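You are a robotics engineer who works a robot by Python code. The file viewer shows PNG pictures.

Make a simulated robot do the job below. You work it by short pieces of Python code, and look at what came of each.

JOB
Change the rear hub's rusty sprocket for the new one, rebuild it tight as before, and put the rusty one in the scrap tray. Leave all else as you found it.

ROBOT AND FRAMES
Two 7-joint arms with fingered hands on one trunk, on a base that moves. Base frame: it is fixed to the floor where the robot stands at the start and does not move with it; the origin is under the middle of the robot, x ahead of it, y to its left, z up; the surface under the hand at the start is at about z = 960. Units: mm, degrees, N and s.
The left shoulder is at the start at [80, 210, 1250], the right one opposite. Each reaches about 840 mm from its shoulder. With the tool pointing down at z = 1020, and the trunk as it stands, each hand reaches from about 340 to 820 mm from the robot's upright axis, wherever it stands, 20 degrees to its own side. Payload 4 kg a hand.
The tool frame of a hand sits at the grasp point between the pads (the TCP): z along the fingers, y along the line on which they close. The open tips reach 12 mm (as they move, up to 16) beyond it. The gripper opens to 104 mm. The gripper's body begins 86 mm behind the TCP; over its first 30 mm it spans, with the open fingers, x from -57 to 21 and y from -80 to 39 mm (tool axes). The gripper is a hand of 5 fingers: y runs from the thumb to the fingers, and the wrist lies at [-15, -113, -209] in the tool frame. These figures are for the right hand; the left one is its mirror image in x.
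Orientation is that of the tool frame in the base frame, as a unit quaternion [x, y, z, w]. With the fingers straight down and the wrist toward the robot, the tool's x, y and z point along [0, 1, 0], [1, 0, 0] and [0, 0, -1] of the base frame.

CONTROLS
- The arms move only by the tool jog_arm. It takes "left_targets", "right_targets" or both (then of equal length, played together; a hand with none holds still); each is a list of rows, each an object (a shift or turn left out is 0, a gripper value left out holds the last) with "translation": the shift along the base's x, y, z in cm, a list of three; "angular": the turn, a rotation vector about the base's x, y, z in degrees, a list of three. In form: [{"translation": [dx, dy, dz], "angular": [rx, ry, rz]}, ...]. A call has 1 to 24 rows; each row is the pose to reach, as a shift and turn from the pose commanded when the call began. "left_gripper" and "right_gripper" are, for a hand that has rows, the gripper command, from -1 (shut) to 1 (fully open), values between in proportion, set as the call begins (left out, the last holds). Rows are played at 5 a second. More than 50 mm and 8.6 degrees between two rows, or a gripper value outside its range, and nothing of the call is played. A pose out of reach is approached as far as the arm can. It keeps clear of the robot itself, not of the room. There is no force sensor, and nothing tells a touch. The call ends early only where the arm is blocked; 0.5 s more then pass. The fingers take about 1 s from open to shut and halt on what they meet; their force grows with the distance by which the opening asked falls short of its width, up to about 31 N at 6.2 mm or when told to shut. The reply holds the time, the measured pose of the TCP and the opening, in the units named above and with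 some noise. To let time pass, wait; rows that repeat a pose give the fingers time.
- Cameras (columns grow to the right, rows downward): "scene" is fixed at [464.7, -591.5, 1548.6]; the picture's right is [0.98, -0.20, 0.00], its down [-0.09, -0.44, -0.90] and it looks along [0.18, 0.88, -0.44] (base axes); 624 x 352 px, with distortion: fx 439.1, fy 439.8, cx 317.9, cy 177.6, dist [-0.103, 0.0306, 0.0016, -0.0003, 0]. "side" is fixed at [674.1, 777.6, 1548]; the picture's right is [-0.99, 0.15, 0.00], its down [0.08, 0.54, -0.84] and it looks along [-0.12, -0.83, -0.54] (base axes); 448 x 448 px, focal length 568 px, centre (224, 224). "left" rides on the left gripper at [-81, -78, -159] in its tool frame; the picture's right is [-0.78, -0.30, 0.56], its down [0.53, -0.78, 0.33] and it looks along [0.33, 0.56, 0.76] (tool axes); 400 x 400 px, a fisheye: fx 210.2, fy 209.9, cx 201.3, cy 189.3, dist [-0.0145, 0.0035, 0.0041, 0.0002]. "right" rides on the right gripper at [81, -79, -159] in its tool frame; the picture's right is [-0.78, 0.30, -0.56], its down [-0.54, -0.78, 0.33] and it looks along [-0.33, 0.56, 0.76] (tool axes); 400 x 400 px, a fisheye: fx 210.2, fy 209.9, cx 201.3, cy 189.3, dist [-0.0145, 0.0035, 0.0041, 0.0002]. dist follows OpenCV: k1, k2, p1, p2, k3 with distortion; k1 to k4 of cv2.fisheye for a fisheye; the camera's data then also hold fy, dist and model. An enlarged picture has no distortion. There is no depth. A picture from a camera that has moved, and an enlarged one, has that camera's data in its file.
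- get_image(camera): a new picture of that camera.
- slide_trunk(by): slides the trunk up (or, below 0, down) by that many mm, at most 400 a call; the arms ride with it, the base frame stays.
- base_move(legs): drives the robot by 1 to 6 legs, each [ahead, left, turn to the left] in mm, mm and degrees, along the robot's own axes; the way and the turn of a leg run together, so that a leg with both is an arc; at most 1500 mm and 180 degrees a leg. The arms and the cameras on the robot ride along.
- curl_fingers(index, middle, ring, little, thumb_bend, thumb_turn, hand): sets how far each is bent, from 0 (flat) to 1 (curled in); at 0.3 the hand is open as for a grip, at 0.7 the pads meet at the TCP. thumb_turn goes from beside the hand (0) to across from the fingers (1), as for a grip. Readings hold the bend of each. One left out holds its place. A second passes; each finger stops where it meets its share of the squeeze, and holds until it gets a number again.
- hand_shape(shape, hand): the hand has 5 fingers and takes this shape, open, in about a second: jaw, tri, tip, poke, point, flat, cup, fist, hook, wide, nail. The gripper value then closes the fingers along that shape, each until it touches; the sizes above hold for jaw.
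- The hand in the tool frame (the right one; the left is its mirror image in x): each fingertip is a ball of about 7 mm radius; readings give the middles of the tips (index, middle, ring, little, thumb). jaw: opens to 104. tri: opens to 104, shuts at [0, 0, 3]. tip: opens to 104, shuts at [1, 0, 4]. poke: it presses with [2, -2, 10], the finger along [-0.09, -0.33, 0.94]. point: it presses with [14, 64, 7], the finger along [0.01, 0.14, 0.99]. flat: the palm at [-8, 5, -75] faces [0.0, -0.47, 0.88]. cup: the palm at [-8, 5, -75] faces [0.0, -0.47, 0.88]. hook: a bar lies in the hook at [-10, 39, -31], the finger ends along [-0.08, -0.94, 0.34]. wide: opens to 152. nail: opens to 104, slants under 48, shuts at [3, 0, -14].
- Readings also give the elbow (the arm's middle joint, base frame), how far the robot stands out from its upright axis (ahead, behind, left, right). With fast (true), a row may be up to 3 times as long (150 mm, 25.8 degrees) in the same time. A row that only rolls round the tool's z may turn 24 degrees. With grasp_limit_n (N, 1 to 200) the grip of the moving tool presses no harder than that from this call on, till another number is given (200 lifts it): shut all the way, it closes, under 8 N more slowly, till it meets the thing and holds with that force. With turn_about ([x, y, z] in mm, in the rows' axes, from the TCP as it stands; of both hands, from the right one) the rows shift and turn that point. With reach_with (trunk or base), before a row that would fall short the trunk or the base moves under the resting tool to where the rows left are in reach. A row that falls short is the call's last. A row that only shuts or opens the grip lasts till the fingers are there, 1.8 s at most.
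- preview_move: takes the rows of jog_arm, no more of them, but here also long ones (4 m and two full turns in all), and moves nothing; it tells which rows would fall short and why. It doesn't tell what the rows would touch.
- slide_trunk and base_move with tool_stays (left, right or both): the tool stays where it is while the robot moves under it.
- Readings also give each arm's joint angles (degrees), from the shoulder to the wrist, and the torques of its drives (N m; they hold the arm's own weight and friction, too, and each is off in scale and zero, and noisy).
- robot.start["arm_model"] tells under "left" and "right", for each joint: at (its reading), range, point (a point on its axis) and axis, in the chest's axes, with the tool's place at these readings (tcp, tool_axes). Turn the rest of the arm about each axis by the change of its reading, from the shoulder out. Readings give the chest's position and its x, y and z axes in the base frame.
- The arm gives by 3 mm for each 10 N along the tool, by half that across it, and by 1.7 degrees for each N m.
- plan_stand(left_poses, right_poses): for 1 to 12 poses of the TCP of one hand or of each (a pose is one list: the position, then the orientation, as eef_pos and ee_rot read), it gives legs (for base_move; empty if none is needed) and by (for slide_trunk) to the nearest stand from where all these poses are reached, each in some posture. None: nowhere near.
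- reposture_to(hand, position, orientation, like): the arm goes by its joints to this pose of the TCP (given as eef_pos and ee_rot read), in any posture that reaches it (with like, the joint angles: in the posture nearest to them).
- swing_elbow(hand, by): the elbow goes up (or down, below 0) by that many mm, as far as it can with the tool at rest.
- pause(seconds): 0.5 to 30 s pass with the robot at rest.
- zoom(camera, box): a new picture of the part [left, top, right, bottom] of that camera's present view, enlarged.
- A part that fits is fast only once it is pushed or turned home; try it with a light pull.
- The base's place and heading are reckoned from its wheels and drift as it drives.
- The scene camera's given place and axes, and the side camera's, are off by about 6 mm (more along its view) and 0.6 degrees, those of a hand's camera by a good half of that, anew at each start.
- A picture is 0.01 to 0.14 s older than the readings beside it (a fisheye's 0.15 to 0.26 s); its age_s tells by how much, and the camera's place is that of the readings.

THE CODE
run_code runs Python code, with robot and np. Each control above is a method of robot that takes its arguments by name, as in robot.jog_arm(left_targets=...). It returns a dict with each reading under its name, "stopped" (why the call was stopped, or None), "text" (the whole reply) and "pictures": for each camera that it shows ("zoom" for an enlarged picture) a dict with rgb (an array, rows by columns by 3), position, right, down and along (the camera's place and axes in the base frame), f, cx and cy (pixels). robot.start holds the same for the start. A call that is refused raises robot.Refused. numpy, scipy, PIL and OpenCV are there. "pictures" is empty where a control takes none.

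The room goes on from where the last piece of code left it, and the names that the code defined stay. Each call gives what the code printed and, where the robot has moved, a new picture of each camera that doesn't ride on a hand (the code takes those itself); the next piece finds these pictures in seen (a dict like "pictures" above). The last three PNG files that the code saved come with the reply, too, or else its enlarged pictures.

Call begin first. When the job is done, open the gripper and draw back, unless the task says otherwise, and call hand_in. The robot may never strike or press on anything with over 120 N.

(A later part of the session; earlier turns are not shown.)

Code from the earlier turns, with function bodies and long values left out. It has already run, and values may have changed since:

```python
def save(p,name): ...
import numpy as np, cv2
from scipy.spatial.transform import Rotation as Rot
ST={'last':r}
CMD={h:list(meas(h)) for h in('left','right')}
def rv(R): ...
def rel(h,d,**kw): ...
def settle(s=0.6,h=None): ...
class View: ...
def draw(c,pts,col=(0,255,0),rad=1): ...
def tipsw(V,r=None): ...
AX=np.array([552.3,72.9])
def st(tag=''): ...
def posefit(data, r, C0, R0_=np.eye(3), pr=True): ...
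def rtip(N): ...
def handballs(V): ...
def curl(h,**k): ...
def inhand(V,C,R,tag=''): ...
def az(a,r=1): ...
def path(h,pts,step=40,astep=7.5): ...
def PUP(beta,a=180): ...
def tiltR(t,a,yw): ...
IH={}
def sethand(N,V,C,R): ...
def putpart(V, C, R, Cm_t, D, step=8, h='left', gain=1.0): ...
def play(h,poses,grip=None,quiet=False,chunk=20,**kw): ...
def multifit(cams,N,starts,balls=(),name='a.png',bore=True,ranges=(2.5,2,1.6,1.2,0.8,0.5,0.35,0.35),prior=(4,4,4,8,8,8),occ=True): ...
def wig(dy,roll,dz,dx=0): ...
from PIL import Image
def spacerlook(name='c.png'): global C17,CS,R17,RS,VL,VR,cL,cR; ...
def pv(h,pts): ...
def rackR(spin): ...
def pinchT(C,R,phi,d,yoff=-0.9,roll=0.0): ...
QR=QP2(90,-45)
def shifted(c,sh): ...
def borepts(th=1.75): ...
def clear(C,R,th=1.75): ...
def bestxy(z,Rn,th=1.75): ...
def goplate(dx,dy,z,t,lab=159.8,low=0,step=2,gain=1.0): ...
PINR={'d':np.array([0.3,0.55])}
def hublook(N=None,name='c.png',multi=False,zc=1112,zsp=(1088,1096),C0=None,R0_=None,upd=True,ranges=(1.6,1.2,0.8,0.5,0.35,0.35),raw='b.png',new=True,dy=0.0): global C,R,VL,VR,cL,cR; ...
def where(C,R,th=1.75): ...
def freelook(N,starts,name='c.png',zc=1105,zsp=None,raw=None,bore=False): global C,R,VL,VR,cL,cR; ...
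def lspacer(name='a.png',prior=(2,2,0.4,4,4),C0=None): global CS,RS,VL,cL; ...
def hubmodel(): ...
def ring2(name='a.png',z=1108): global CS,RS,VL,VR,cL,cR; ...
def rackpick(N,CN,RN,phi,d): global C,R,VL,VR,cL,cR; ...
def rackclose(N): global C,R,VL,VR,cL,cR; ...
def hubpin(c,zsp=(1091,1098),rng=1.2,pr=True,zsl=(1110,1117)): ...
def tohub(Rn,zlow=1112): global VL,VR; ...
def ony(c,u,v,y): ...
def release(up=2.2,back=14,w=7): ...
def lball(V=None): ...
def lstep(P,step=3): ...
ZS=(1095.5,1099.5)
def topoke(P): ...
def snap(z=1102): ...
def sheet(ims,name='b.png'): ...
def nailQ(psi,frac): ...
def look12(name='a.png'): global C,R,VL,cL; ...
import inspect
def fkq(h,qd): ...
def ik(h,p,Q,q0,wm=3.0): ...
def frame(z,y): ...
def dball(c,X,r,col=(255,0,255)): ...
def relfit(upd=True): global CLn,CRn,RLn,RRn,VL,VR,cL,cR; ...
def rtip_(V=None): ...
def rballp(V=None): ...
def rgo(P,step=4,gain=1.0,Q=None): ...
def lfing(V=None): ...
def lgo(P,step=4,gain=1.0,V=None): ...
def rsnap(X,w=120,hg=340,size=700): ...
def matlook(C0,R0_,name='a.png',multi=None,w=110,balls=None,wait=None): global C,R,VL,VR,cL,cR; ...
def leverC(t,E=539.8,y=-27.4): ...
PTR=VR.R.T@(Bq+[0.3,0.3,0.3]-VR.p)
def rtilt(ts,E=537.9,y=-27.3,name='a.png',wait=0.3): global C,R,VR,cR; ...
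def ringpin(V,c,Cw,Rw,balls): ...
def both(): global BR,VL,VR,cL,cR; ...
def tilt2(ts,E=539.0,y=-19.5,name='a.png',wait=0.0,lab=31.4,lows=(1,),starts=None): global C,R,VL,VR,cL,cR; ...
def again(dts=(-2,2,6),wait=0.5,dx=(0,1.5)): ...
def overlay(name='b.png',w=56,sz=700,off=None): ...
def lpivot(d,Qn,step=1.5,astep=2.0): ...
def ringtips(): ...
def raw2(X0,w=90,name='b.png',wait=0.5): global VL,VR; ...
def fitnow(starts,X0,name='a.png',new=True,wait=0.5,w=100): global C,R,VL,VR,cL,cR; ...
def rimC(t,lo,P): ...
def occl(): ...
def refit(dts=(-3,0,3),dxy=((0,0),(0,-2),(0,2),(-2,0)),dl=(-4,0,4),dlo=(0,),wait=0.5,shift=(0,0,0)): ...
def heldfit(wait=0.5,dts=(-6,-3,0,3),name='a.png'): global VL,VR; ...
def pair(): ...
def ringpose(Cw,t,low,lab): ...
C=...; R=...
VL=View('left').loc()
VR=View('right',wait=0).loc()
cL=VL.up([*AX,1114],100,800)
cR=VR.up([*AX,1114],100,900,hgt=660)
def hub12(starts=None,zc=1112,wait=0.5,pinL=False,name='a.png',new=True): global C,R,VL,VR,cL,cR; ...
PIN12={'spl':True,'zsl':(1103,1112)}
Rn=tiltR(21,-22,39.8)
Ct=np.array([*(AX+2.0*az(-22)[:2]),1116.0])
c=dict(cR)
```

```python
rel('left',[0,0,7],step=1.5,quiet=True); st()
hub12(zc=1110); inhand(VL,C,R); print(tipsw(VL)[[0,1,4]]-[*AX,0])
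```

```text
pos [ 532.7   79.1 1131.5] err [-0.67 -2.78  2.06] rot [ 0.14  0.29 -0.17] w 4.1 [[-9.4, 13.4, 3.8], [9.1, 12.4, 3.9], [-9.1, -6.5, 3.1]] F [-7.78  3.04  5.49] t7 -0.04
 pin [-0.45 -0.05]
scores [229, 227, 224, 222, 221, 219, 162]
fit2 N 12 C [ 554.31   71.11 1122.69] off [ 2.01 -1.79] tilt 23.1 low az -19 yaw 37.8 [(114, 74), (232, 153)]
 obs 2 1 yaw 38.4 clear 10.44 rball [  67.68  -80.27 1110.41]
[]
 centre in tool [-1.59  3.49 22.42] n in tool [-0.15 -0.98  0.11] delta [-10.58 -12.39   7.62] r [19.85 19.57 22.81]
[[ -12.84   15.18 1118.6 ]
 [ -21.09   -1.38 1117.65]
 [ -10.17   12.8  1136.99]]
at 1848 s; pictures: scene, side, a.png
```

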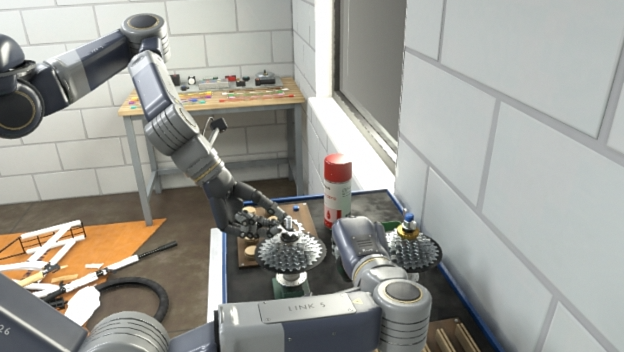

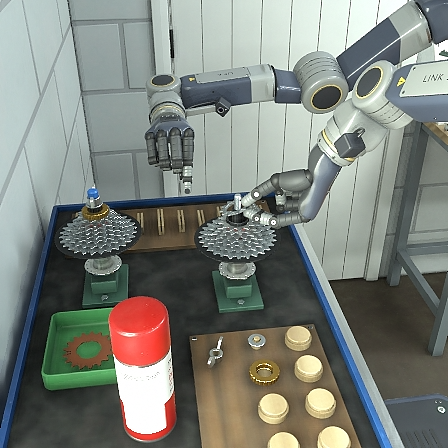

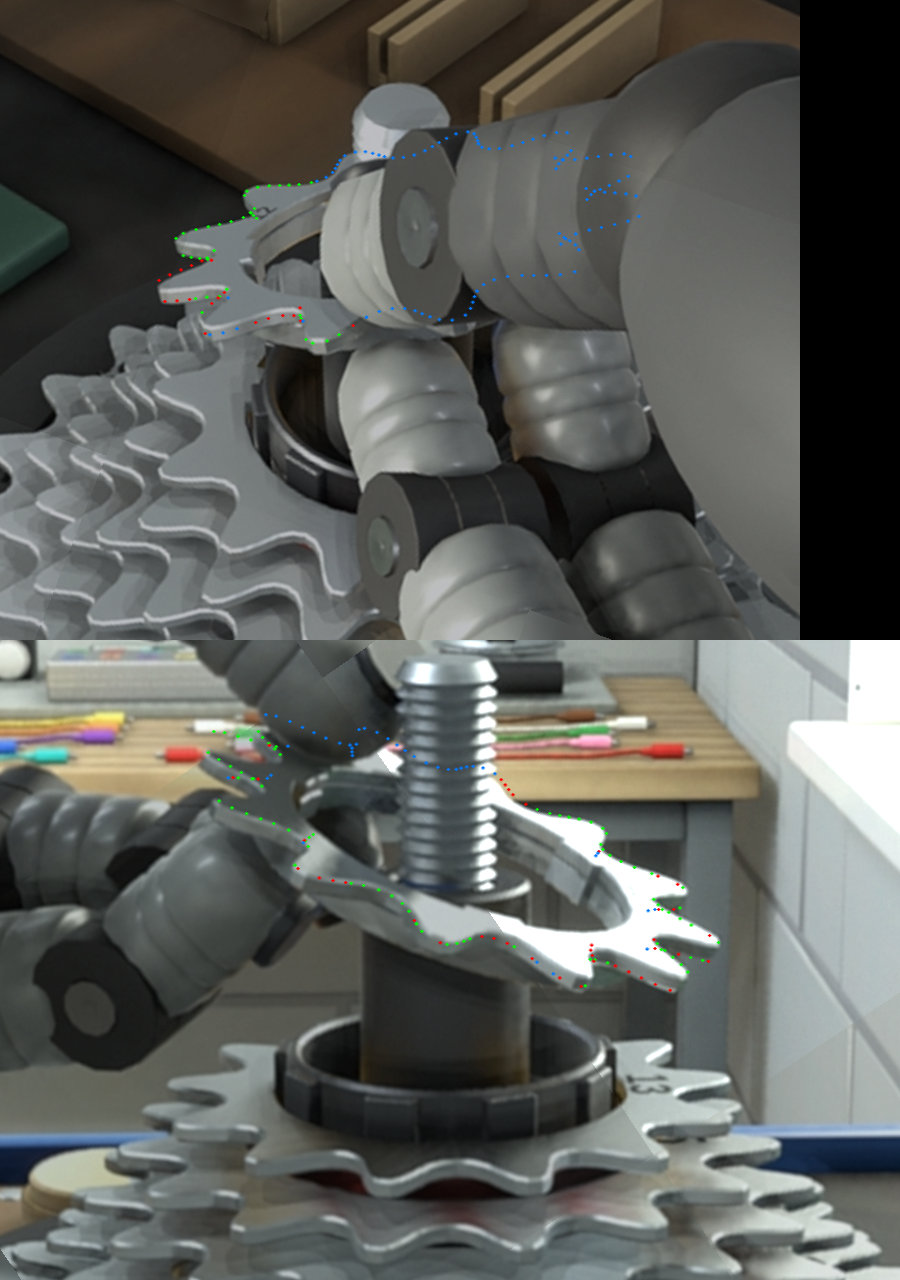

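```python
sethand(12,VL,C,R)
BS=np.array([*(AX+32.6*az(-21)[:2]),1102.0])
play('right',path('right',[(BS+[14,-8,10]-QR@PTR,QR)],step=15),quiet=True); rgo(BS+[4,-1.5,1.5],step=4); rgo(BS,step=2)
Rn=tiltR(23,-20,39.6); Ct=np.array([*(AX+1.0*az(-22)[:2]),1120.6])
putpart(VL,C,R,Ct-0.875*Rn[:,2],Rn@R.T,step=1.5,gain=0.85); st()
hub12(zc=1110); inhand(VL,C,R); print(tipsw(VL)[[0,1,4]]-[*AX,0])
```

```text
rball [ 595.22   54.67 1114.42] e [ -8.49   5.05 -10.92]
 rball [ 586.49   59.45 1103.23] e [-3.76  1.77 -1.23]
 pos [ 534.6   79.9 1129.1] err [ 2.32 -2.78  1.48] rot [0.06 0.2  0.07] w 3.2 [[-9.4, 13.4, 3.8], [9.1, 12.4, 3.9], [-10.4, -4.9, 2.0]] F [-7.53  2.33  5.01] t7 0.0
 pin [-0.35 -0.35]
scores [134, 131, 131, 126, 125, 123, 119]
fit2 N 12 C [ 554.78   74.28 1122.04] off [2.48 1.38] tilt 22.5 low az -23 yaw 41.8 [(90, 65), (126, 70)]
 obs 2 1 yaw 42.3 clear 9.96 rball [  30.19  -11.99 1100.98]
[]
 centre in tool [-3.32  2.1  21.59] n in tool [-0.13 -0.99  0.1 ] delta [-12.15 -13.51   6.76] r [18.26 19.77 20.33]
[[ -13.04   16.54 1116.31]
 [ -20.91   -0.19 1115.09]
 [  -9.65   13.01 1134.91]]
at 1855 s; pictures: scene, side, a.png
```

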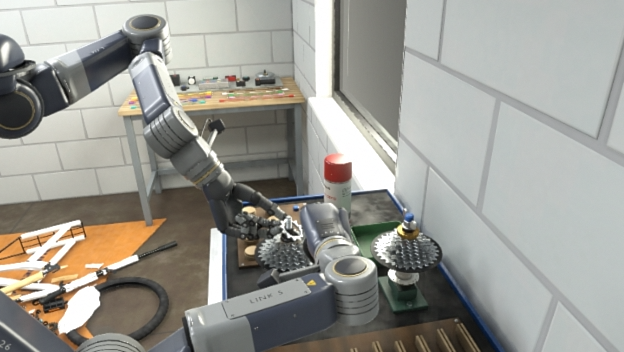

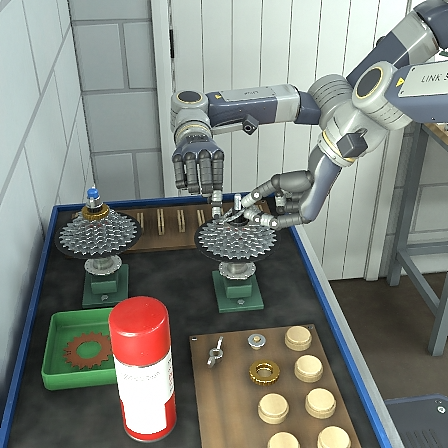

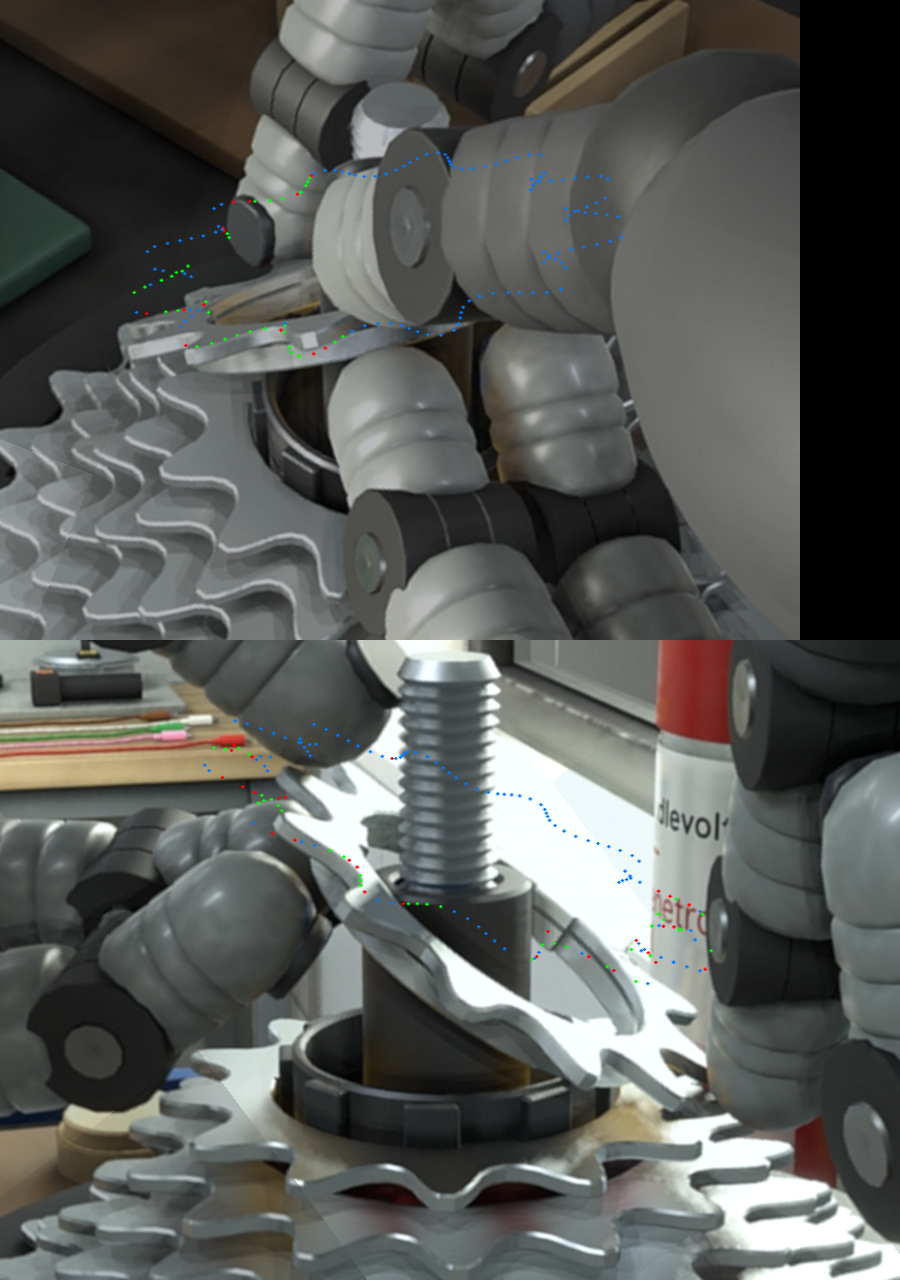

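```python
S=[(np.array([*(AX+o*az(-20)[:2]+l*az(70)[:2]),z]),tiltR(t,lo,yw)) for t,z in ((33,1113.5),(37,1113.5),(37,1115),(41,1114)) for o in (3,5.5) for l in (-1,1.5) for lo,yw in ((-20,40),(-8,36))]
hub12(starts=S,zc=1110); inhand(VL,C,R)
```

```text
pin [-0.35 -0.4 ]
scores [180, 173, 170, 167, 166, 163, 161, 159, 159, 157, 156, 154, 151, 151, 151, 150, 149, 148, 144, 143, 143, 142, 141, 139, 137, 135, 134, 134, 132, 131, 126, 123]
fit2 N 12 C [ 555.35   73.35 1114.14] off [3.05 0.45] tilt 41.0 low az -22 yaw 37.3 [(109, 78), (179, 104)]
 obs 2 1 yaw 39.0 clear -2.01 rball [  30.18  -12.04 1100.94]
[(-41.0, 13.02, 1099.66, -1.34), (-20.0, 12.99, 1099.03, -1.97), (-15.0, 13.1, 1098.99, -2.01), (0.0, 13.74, 1099.23, -1.77), (20.0, 15.27, 1100.51, -0.49)]
 centre in tool [-1.74  9.26 24.56] n in tool [-0.14 -0.9   0.41] delta [-11.16 -12.84   4.9 ] r [19.56 19.73 27.69]
at 1856 s; pictures: scene, side, a.png
```

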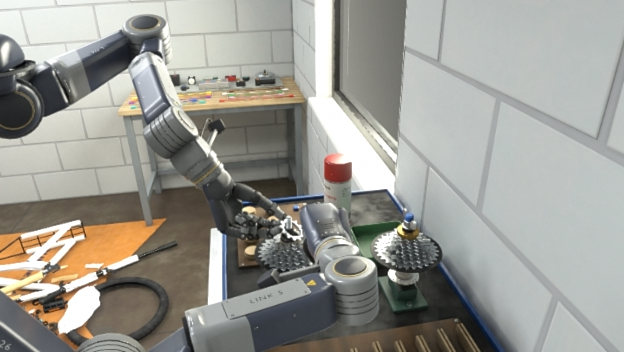

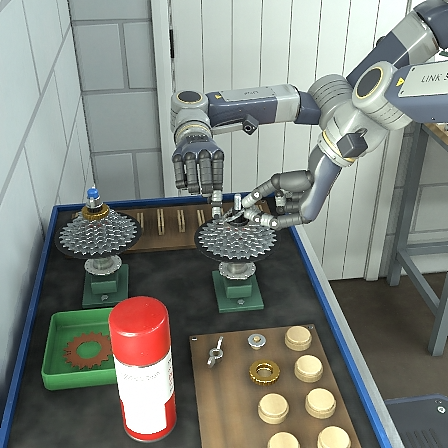

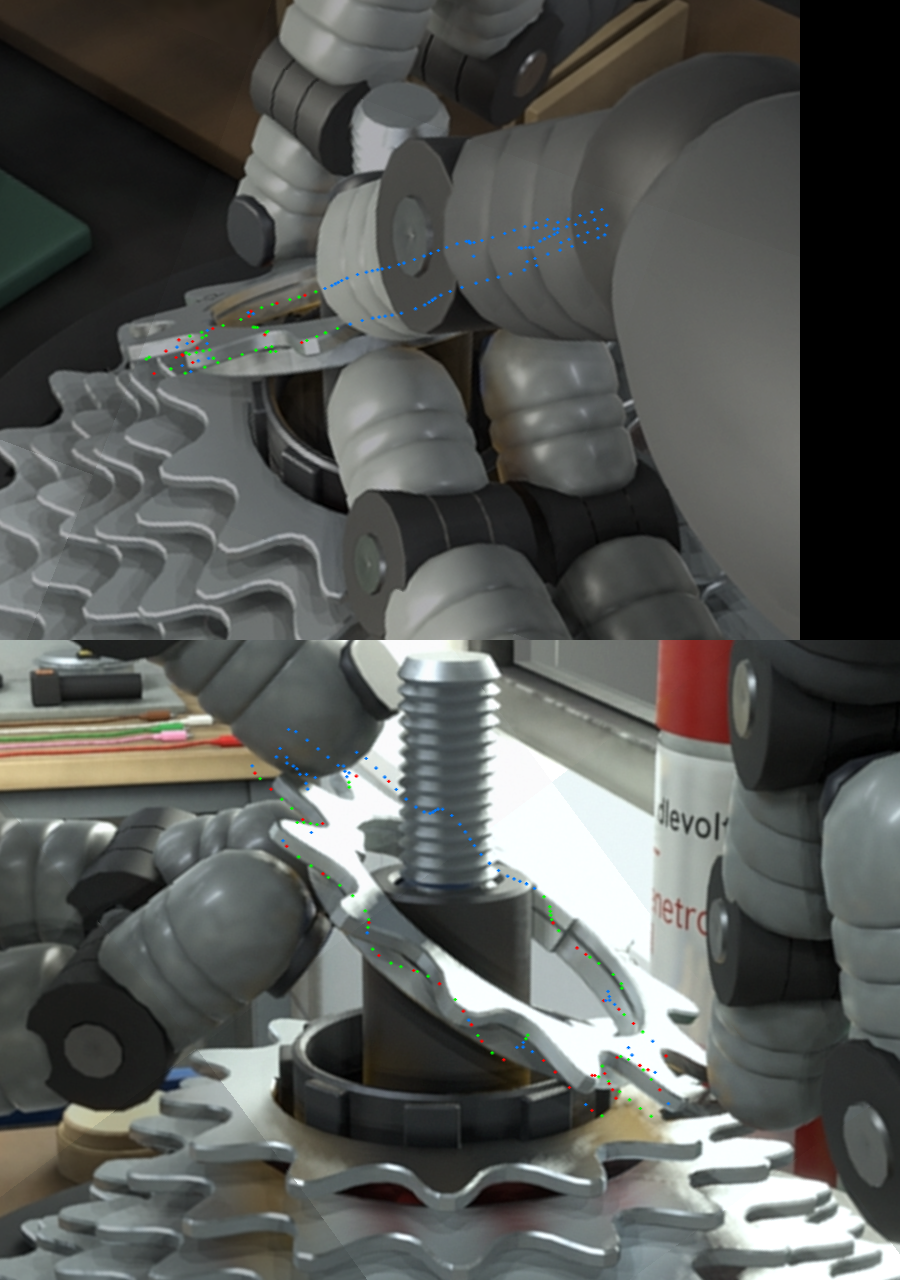

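```python
T=curl('left',thumb_bend=0.42,thumb_turn=0.88); settle(1.2); T=np.array(ST['last']['left_fingertips']); print(T[[0,1,4]].tolist())
p,Qc=CMD['left']; hd=np.degrees(np.arctan2(Qc[1,2],Qc[0,2])); be=np.degrees(np.arcsin(-Qc[2,2])); print('heading',hd,'beta',be,rv(Qc@PUP(be,hd+180).T))
Qn=PUP(36,hd+180); F=(T[0]+T[1])/2; pn=p+Qc@F+[0,0,-5]-Qn@F; print('thumb will be',pn+Qn@T[4]-[*AX,0]); print(pv('left',[(pn,Qn)]))
def rsnap2(z=1110,w=80,hg=420,size=700):
    V=View('right').loc(False); return V.up([*AX,z],w,size,hgt=hg)['rgb']
ims=[rsnap2()]; sheet(ims,'b.png')
```

```text
[[-9.0, 12.3, 4.1], [9.1, 12.4, 3.9], [-20.0, -48.3, 2.0]]
heading -24.47184869890366 beta 16.55424095897043 [ 6.1  -2.78 -1.99]
thumb will be [  20.18   15.11 1159.97]
every row is in reach
at 1859 s; pictures: scene, side, b.png
```

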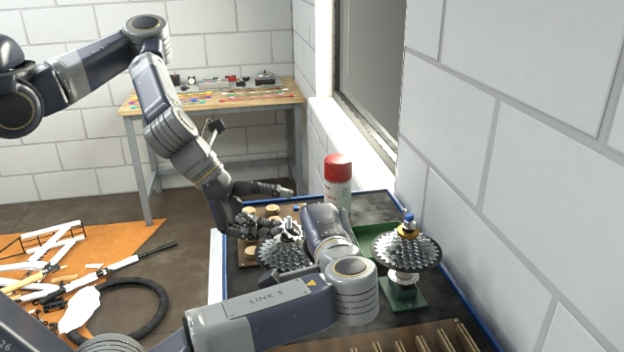

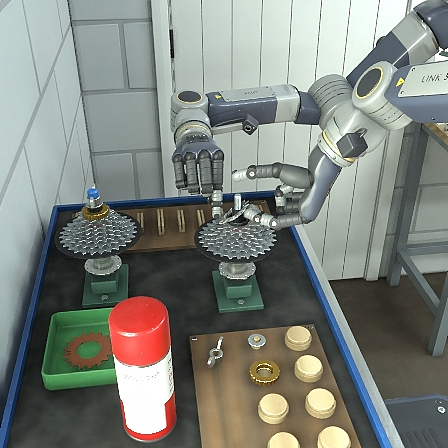

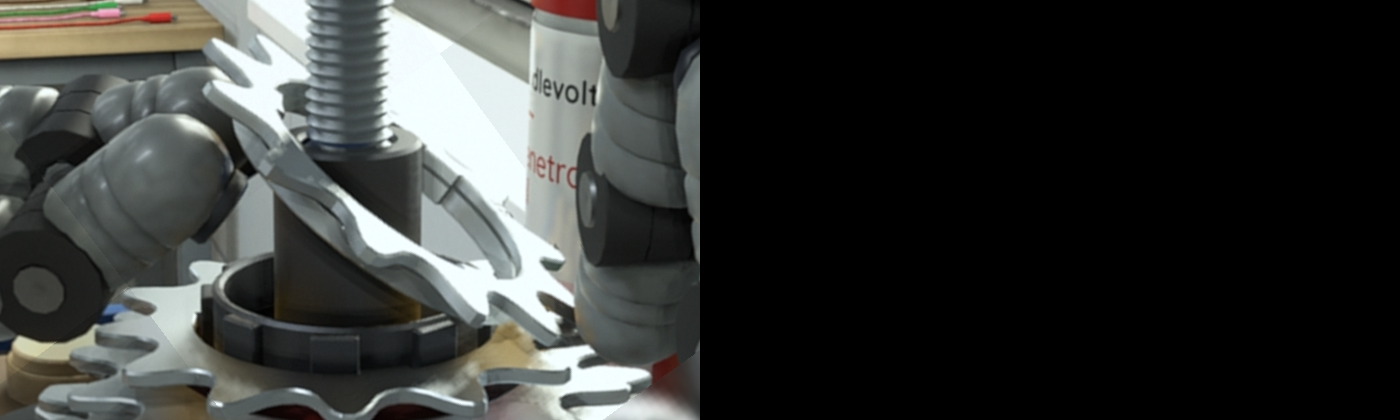

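```python
T=curl('left',thumb_turn=0.78); settle(0.8); T=np.array(ST['last']['left_fingertips']); print(T[[0,1,4]].tolist())
Qn=Rot.from_rotvec(np.radians(3.3)*az(hd)).as_matrix()@PUP(35,hd+180); pn=p+Qc@F+[0,0,-5]-Qn@F; print('thumb will be',pn+Qn@T[4]-[*AX,0])
lpivot([0,0,-2.0],Qn,step=1.2,astep=3); ims=[rsnap2()]
rel('left',np.r_[-1.0*az(hd)[:2],-3.5],step=1.2,quiet=True); ims.append(rsnap2()); st(); sheet(ims,'b.png')
S=[(np.array([*(AX+o*az(-20)[:2]+l*az(70)[:2]),z]),tiltR(t,lo,yw)) for t,z in ((24,1109.5),(28,1111),(28,1109),(32,1111)) for o in (3,5.5) for l in (-1,1.5) for lo,yw in ((-22,40),)]
hub12(starts=S,zc=1108,wait=0); inhand(VL,C,R); print(tipsw(VL)[[0,1]]-[*AX,0])
```

```text
[[-9.0, 12.3, 4.1], [9.1, 12.4, 3.9], [-28.3, -49.1, -0.3]]
thumb will be [  20.24   20.81 1164.07]
 pos [ 537.4   80.5 1123. ] err [ 1.92 -1.59  1.38] rot [-0.12  0.16  0.11] w 49.6 [[-9.0, 12.3, 4.1], [9.1, 12.4, 3.9], [-34.6, -47.4, -1.3]] F [-5.8   0.74  5.6 ] t7 -0.06
 pin [-0.25  0.94]
scores [210, 191, 181, 175, 169, 167, 160, 159, 155, 153, 148, 139, 128, 126, 121, 110]
fit2 N 12 C [ 555.5    75.12 1112.11] off [3.2  2.22] tilt 33.4 low az -19 yaw 42.1 [(160, 86), (218, 136)]
 obs 2 1 yaw 43.4 clear -1.76 rball [  30.16  -11.83 1102.12]
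[(-61.0, 13.87, 1101.24, 0.24), (-40.0, 12.79, 1100.21, -0.79), (-28.0, 14.04, 1098.9, -1.76), (-19.0, 14.3, 1098.61, -1.5), (6.0, 15.75, 1098.65, -1.3)]
 centre in tool [-3.31  0.81 20.7 ] n in tool [-0.1  -1.   -0.03] delta [-10.45 -12.28  51.55] r [18.19 20.49 33.6 ]
[[ -13.28   15.9  1111.78]
 [ -20.96   -0.46 1110.83]]
at 1865 s; pictures: scene, side, b.png, a.png
```

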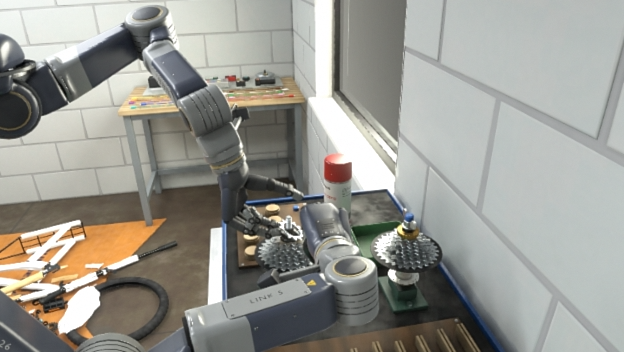

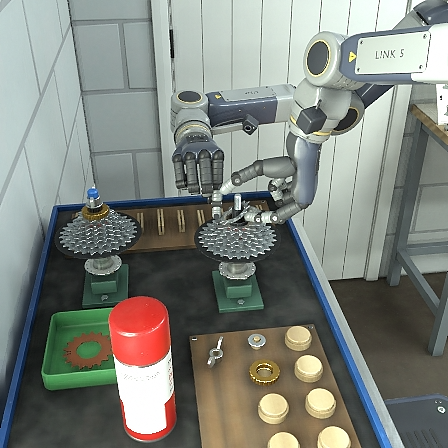

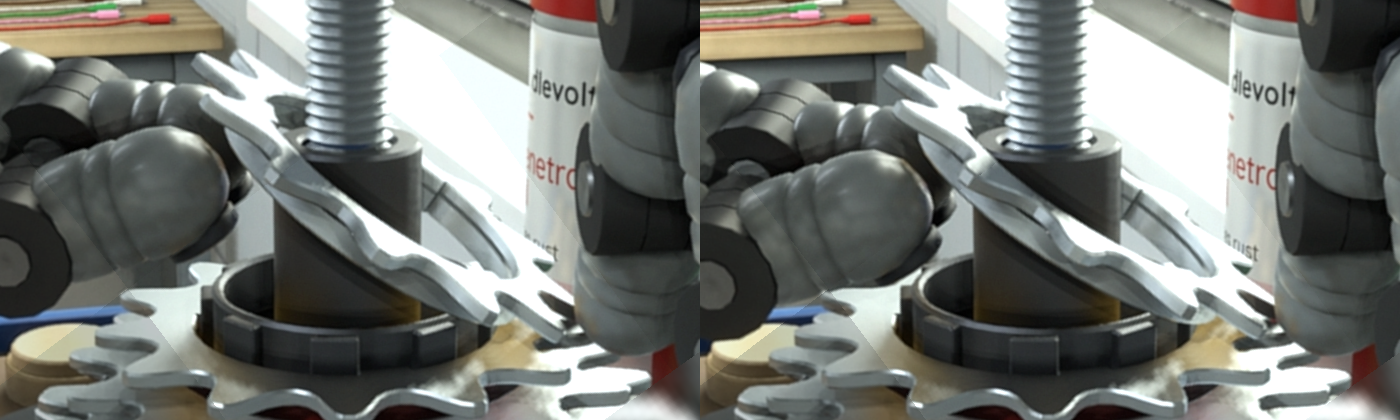

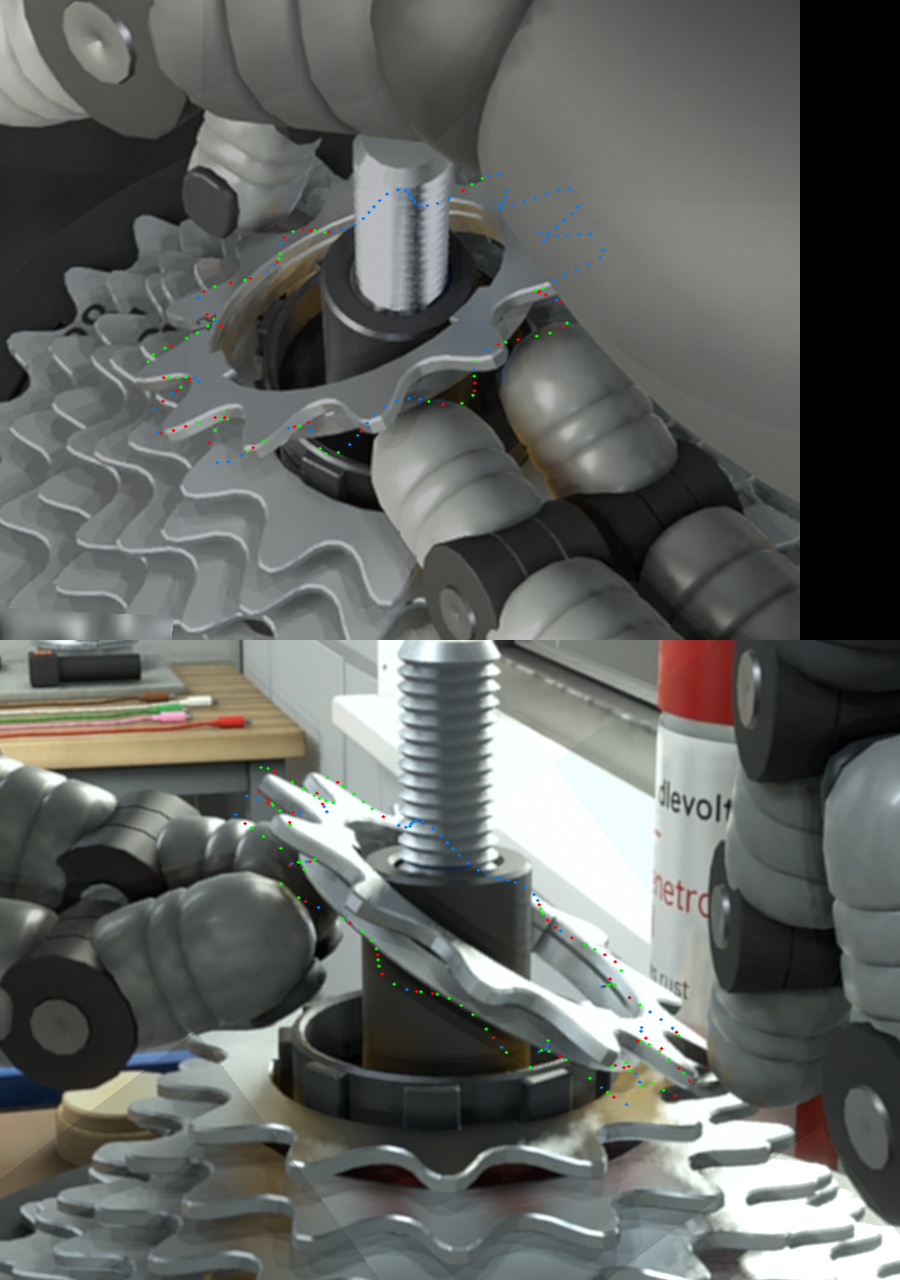

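```python
def views12(zc=1108,wait=0.5,pinL=True):
    global VL,VR,cL,cR
    VL=View('left',wait=wait).loc(False); VR=View('right',wait=0).loc(False)
    cL=VL.up([*AX,zc],90,800,hgt=640); cR=VR.up([*AX,zc],90,900,hgt=640)
    d=PINR['d']; sR=-(d[0]*np.array(cR['right'])+d[1]*np.array(cR['down'])); cR=shifted(cR,sR); VR.p=VR.p+sR
    if pinL: sL=hubpin(cL,None,zsl=(1113,1117)); cL=shifted(cL,sL); VL.p=VL.p+sL
def yawof(R): return np.degrees(np.arctan2(*((tiltR(np.degrees(np.arccos(R[2,2])),np.degrees(np.arctan2(R[1,2],R[0,2])),0).T@R)[1::-1,0])))
def fit12(starts,cams=None,name='a.png'):
    global C,R
    TR=tipsw(VR); C,R=multifit(cams or [cL,cR],12,starts,balls=handballs(VL)+[(TR[0],8.5)],bore=False,prior=(2,2,2,6,6,6),name=name)
    print(' yaw %.1f'%yawof(R),'clear %.2f'%clear(C,R,4.65),'rball',VR.p+VR.R@PTR-[*AX,0]); where(C,R,4.65)
PINR['d']=np.array([-0.35,-0.1]); views12(wait=0)
S=[(np.array([*(AX+o*az(-20)[:2]+l*az(70)[:2]),z]),tiltR(t,lo,yw)) for t,z in ((28,1112.5),(32,1113),(30,1114)) for o in (4,6) for l in (-2,0.5) for lo,yw in ((-22,34),(-22,42),(-10,36))]
fit12(S)
out=[]
for c0 in (cL,cR):
    c=dict(c0); c['rgb']=c0['rgb'].copy(); draw(c,hubmodel()); out.append(c['rgb'])
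Image.fromarray(np.hstack(out)).save('b.png')
```

```text
pin [0.03 0.08]
scores [200, 197, 195, 194, 192, 187, 187, 186, 186, 180, 179, 177, 175, 174, 171, 171, 170, 169, 167, 166, 164, 162, 161, 161, 161, 159, 159, 158, 157, 156, 151, 143, 141, 140, 139, 138]
fit2 N 12 C [ 556.49   69.88 1113.06] off [ 4.19 -3.02] tilt 32.7 low az -14 yaw 29.5 [(89, 54), (219, 145)]
 yaw 30.3 clear -0.21 rball [  30.18  -12.15 1101.12]
[(-21.0, 17.35, 1099.57, 0.3), (0.0, 16.86, 1100.11, 0.42), (2.0, 16.81, 1100.29, -0.21)]
at 1865 s; pictures: a.png, b.png
```

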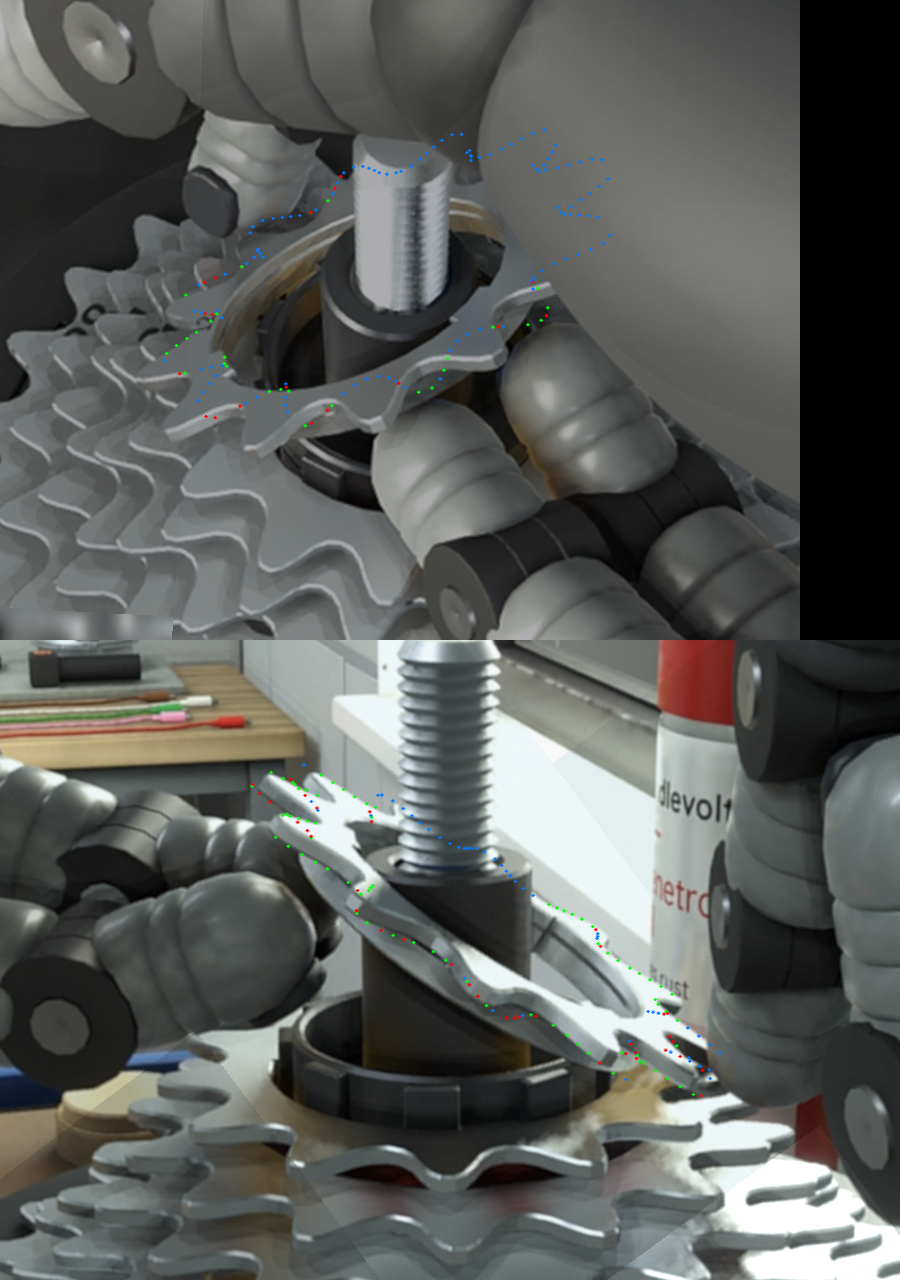

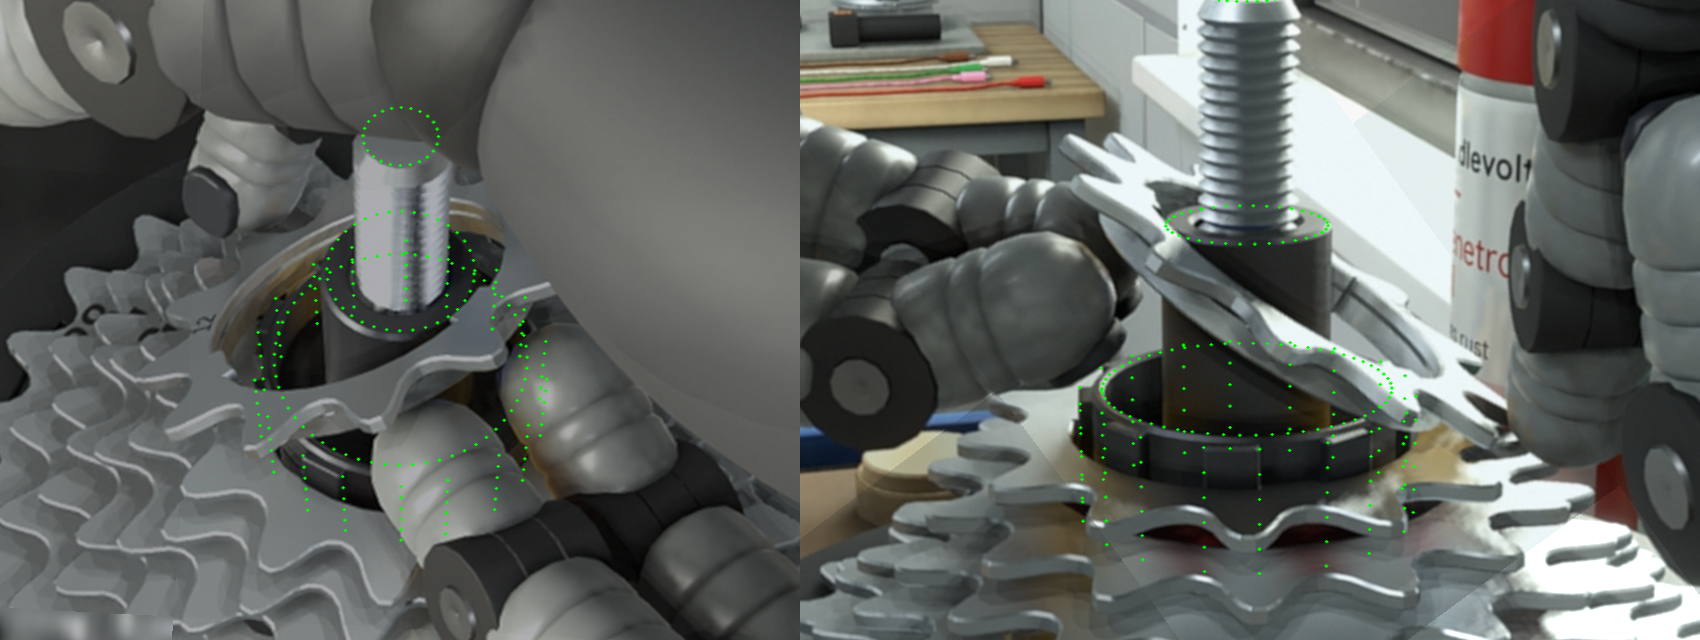

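```python
pts=[(37.5,135,377),(67.5,167,431),(97.5,247,446),(127.5,380,420),(157.5,502,353),(187.5,552,285)]
C1,R1=posefit([(cL,pts)],rtip(12),[*(AX+[4,0]),1112.5],tiltR(31,-15,36)); print(C1,yawof(R1))
v=C1-cL['position']; v/=np.linalg.norm(v); C1=C1+v*(1112.8-C1[2])/v[2]; print(C1)
fit12([(C1+v*s,R1) for s in (-1.5,0,1.5)])
```

```text
centre [ 562.09   69.16 1100.56] rot [-12.85   2.02 -25.96] rms px 4.86
[ 562.09   69.16 1100.56] 6.574072680514342
[ 557.28   76.38 1112.8 ]
scores [203, 193, 174]
fit2 N 12 C [ 556.84   76.16 1110.99] off [4.54 3.26] tilt 30.9 low az -15 yaw 7.4 [(130, 79), (198, 124)]
 yaw 7.6 clear -1.70 rball [  30.18  -12.15 1101.12]
[(-42.0, 14.69, 1099.82, -1.11), (-28.0, 15.21, 1098.8, -1.7), (-19.0, 15.65, 1098.32, -0.15), (1.0, 17.08, 1097.88, 0.03)]
at 1865 s; pictures: a.png
```

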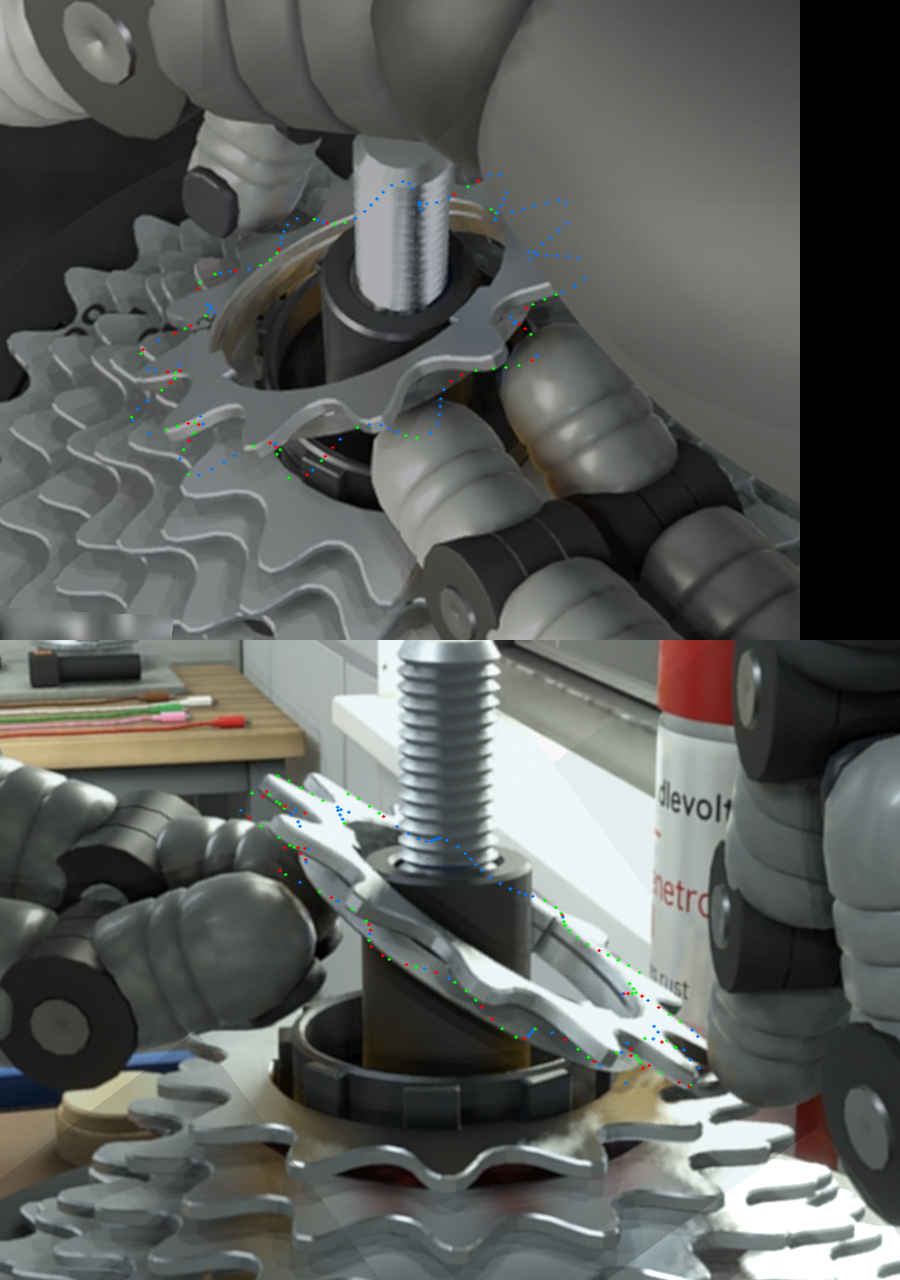

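```python
pL_=[(7.5,135,377),(37.5,167,431),(67.5,247,446),(97.5,380,420),(127.5,502,353),(157.5,552,285)]
pR_=[(97.5,315,135),(127.5,262,136),(157.5,274,178),(187.5,360,255),(217.5,474,340),(247.5,615,412),(277.5,700,433)]
C1,R1=posefit([(cL,pL_),(cR,pR_)],rtip(12),[*(AX+[4,0]),1112.5],tiltR(31,-15,36)); print(C1,yawof(R1))
fit12([(C1,R1)])
```

```text
centre [ 557.46   74.01 1111.81] rot [-1.7   0.64 -1.95] rms px 5.83
[ 557.46   74.01 1111.81] 33.55120218440863
scores [200]
fit2 N 12 C [ 556.18   72.91 1112.81] off [3.88 0.01] tilt 30.7 low az -5 yaw 29.7 [(103, 56), (218, 142)]
 yaw 30.5 clear -0.24 rball [  30.18  -12.15 1101.12]
[(-22.0, 16.82, 1100.18, -0.23), (0.0, 16.79, 1099.77, 0.35), (1.0, 16.81, 1099.8, -0.24)]
at 1865 s; pictures: a.png
```

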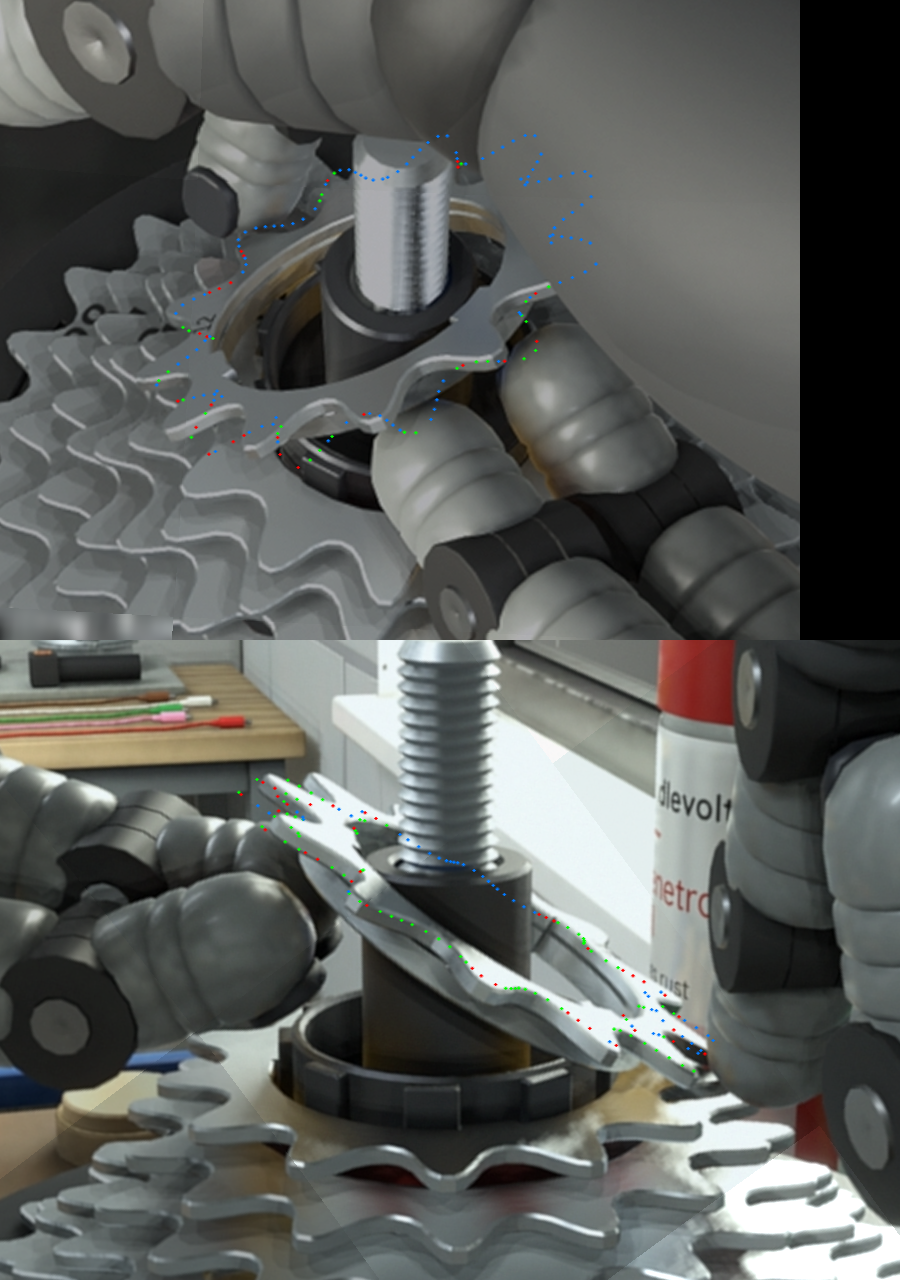

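```python
C1,R1=posefit([(cL,[(a+7.5,u,v) for a,u,v in pL_]),(cR,[(a+7.5,u,v) for a,u,v in pR_])],rtip(12),[*(AX+[4,0]),1112.5],tiltR(31,-15,28)); print(C1,yawof(R1))
fit12([(C1,R1),(C1+[0,0,0.7],R1),(C1+[-0.7,0,0.5],R1)])
```

```text
centre [ 557.46   74.01 1111.81] rot [-1.45  0.58 -1.52] rms px 5.83
[ 557.46   74.01 1111.81] 26.051201168762862
scores [329, 315, 310]
fit2 N 12 C [ 557.61   74.15 1111.97] off [5.31 1.25] tilt 31.7 low az -14 yaw 25.6 [(186, 129), (235, 184)]
 yaw 26.2 clear -0.33 rball [  30.18  -12.15 1101.12]
[(-40.0, 16.66, 1100.23, 0.32), (-37.0, 16.72, 1099.97, -0.33)]
at 1865 s; pictures: a.png
```

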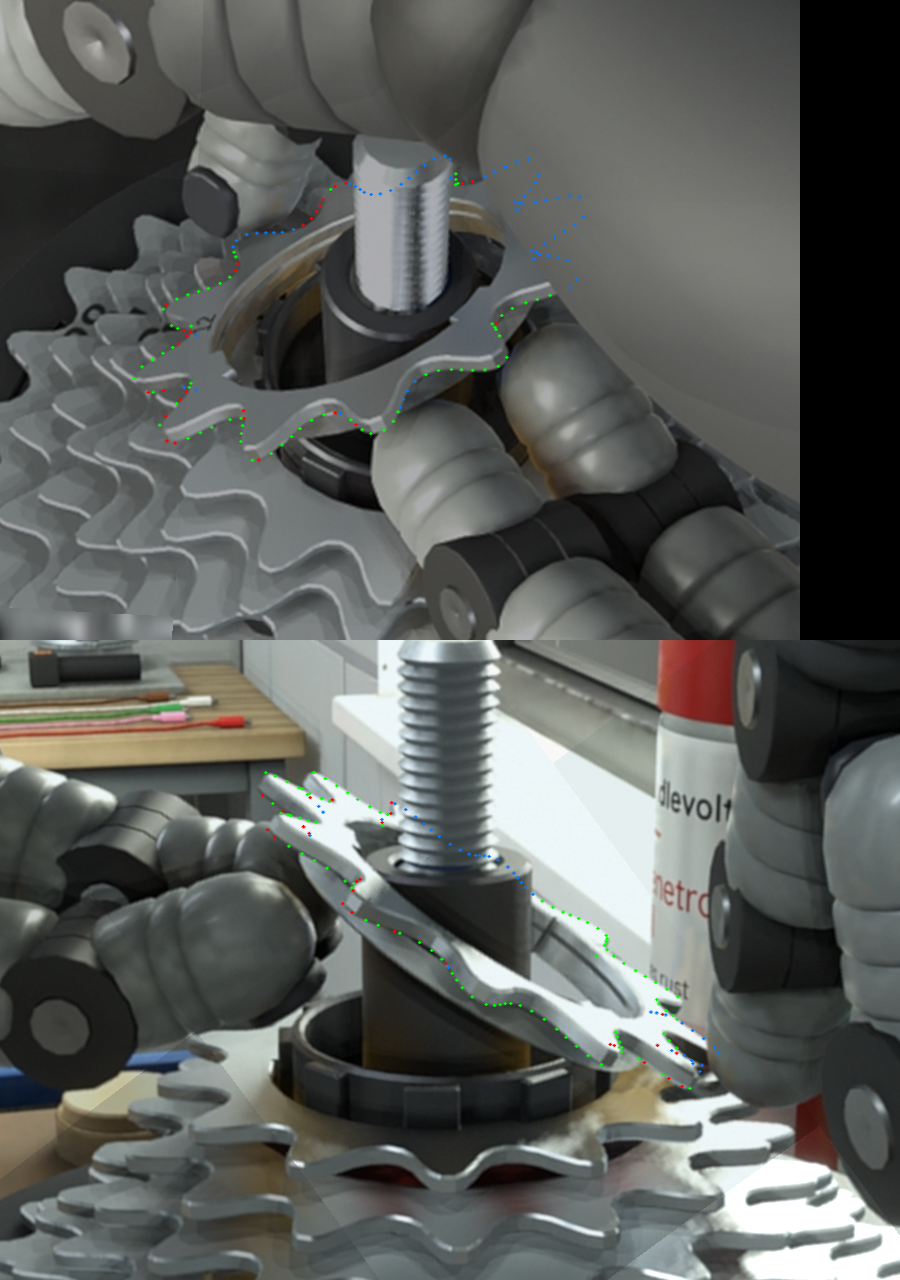

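```python
def near12(dy=(0,5,10),dt=(-2,1),dc=((0,0),(0,-1.5),(0,1.5)),dlo=(0,),dz=0.0):
    t0=np.degrees(np.arccos(R[2,2])); lo=np.degrees(np.arctan2(R[1,2],R[0,2])); y0=yawof(R)
    return [(C+[a,b,dz+t*0.3],tiltR(t0+t,lo+o,y0+y)) for y in dy for t in dt for a,b in dc for o in dlo]
pl,Ql=CMD['left']; pr,Qr=CMD['right']
rows=lambda d,n_: [{'translation':(np.array(d)*(i+1)/n_/10).tolist()} for i in range(n_)]
rel('left',np.r_[2.5*az(250)[:2],0],step=1.2,quiet=True); rel('right',np.r_[2.5*az(80)[:2]+0.4*az(160)[:2],0],step=1.2,quiet=True)
rel('left',np.r_[2.5*az(250)[:2],0],step=1.2,quiet=True); rel('right',np.r_[2.5*az(85)[:2],0],step=1.2,quiet=True)
views12(); fit12(near12(dy=(4,8,12),dt=(0,),dc=((0,0),(0,-1.5),(0,-3),(-1,-1.5)),dlo=(0,6)))
```

```text
pin [0.25 0.03]
scores [297, 288, 246, 245, 243, 242, 237, 236, 235, 221, 220, 219, 218, 216, 215, 214, 206, 205, 204, 204, 203, 201, 200, 193]
fit2 N 12 C [ 556.57   72.57 1111.22] off [ 4.27 -0.33] tilt 31.0 low az -12 yaw 34.4 [(187, 119), (233, 175)]
 yaw 35.3 clear -0.03 rball [  30.69   -6.47 1101.43]
[(-44.0, 16.13, 1100.12, 0.33), (-22.0, 17.02, 1098.28, -0.03), (0.0, 17.23, 1098.23, 0.43), (0.0, 17.25, 1098.25, 0.2)]
at 1869 s; pictures: scene, side, a.png
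```

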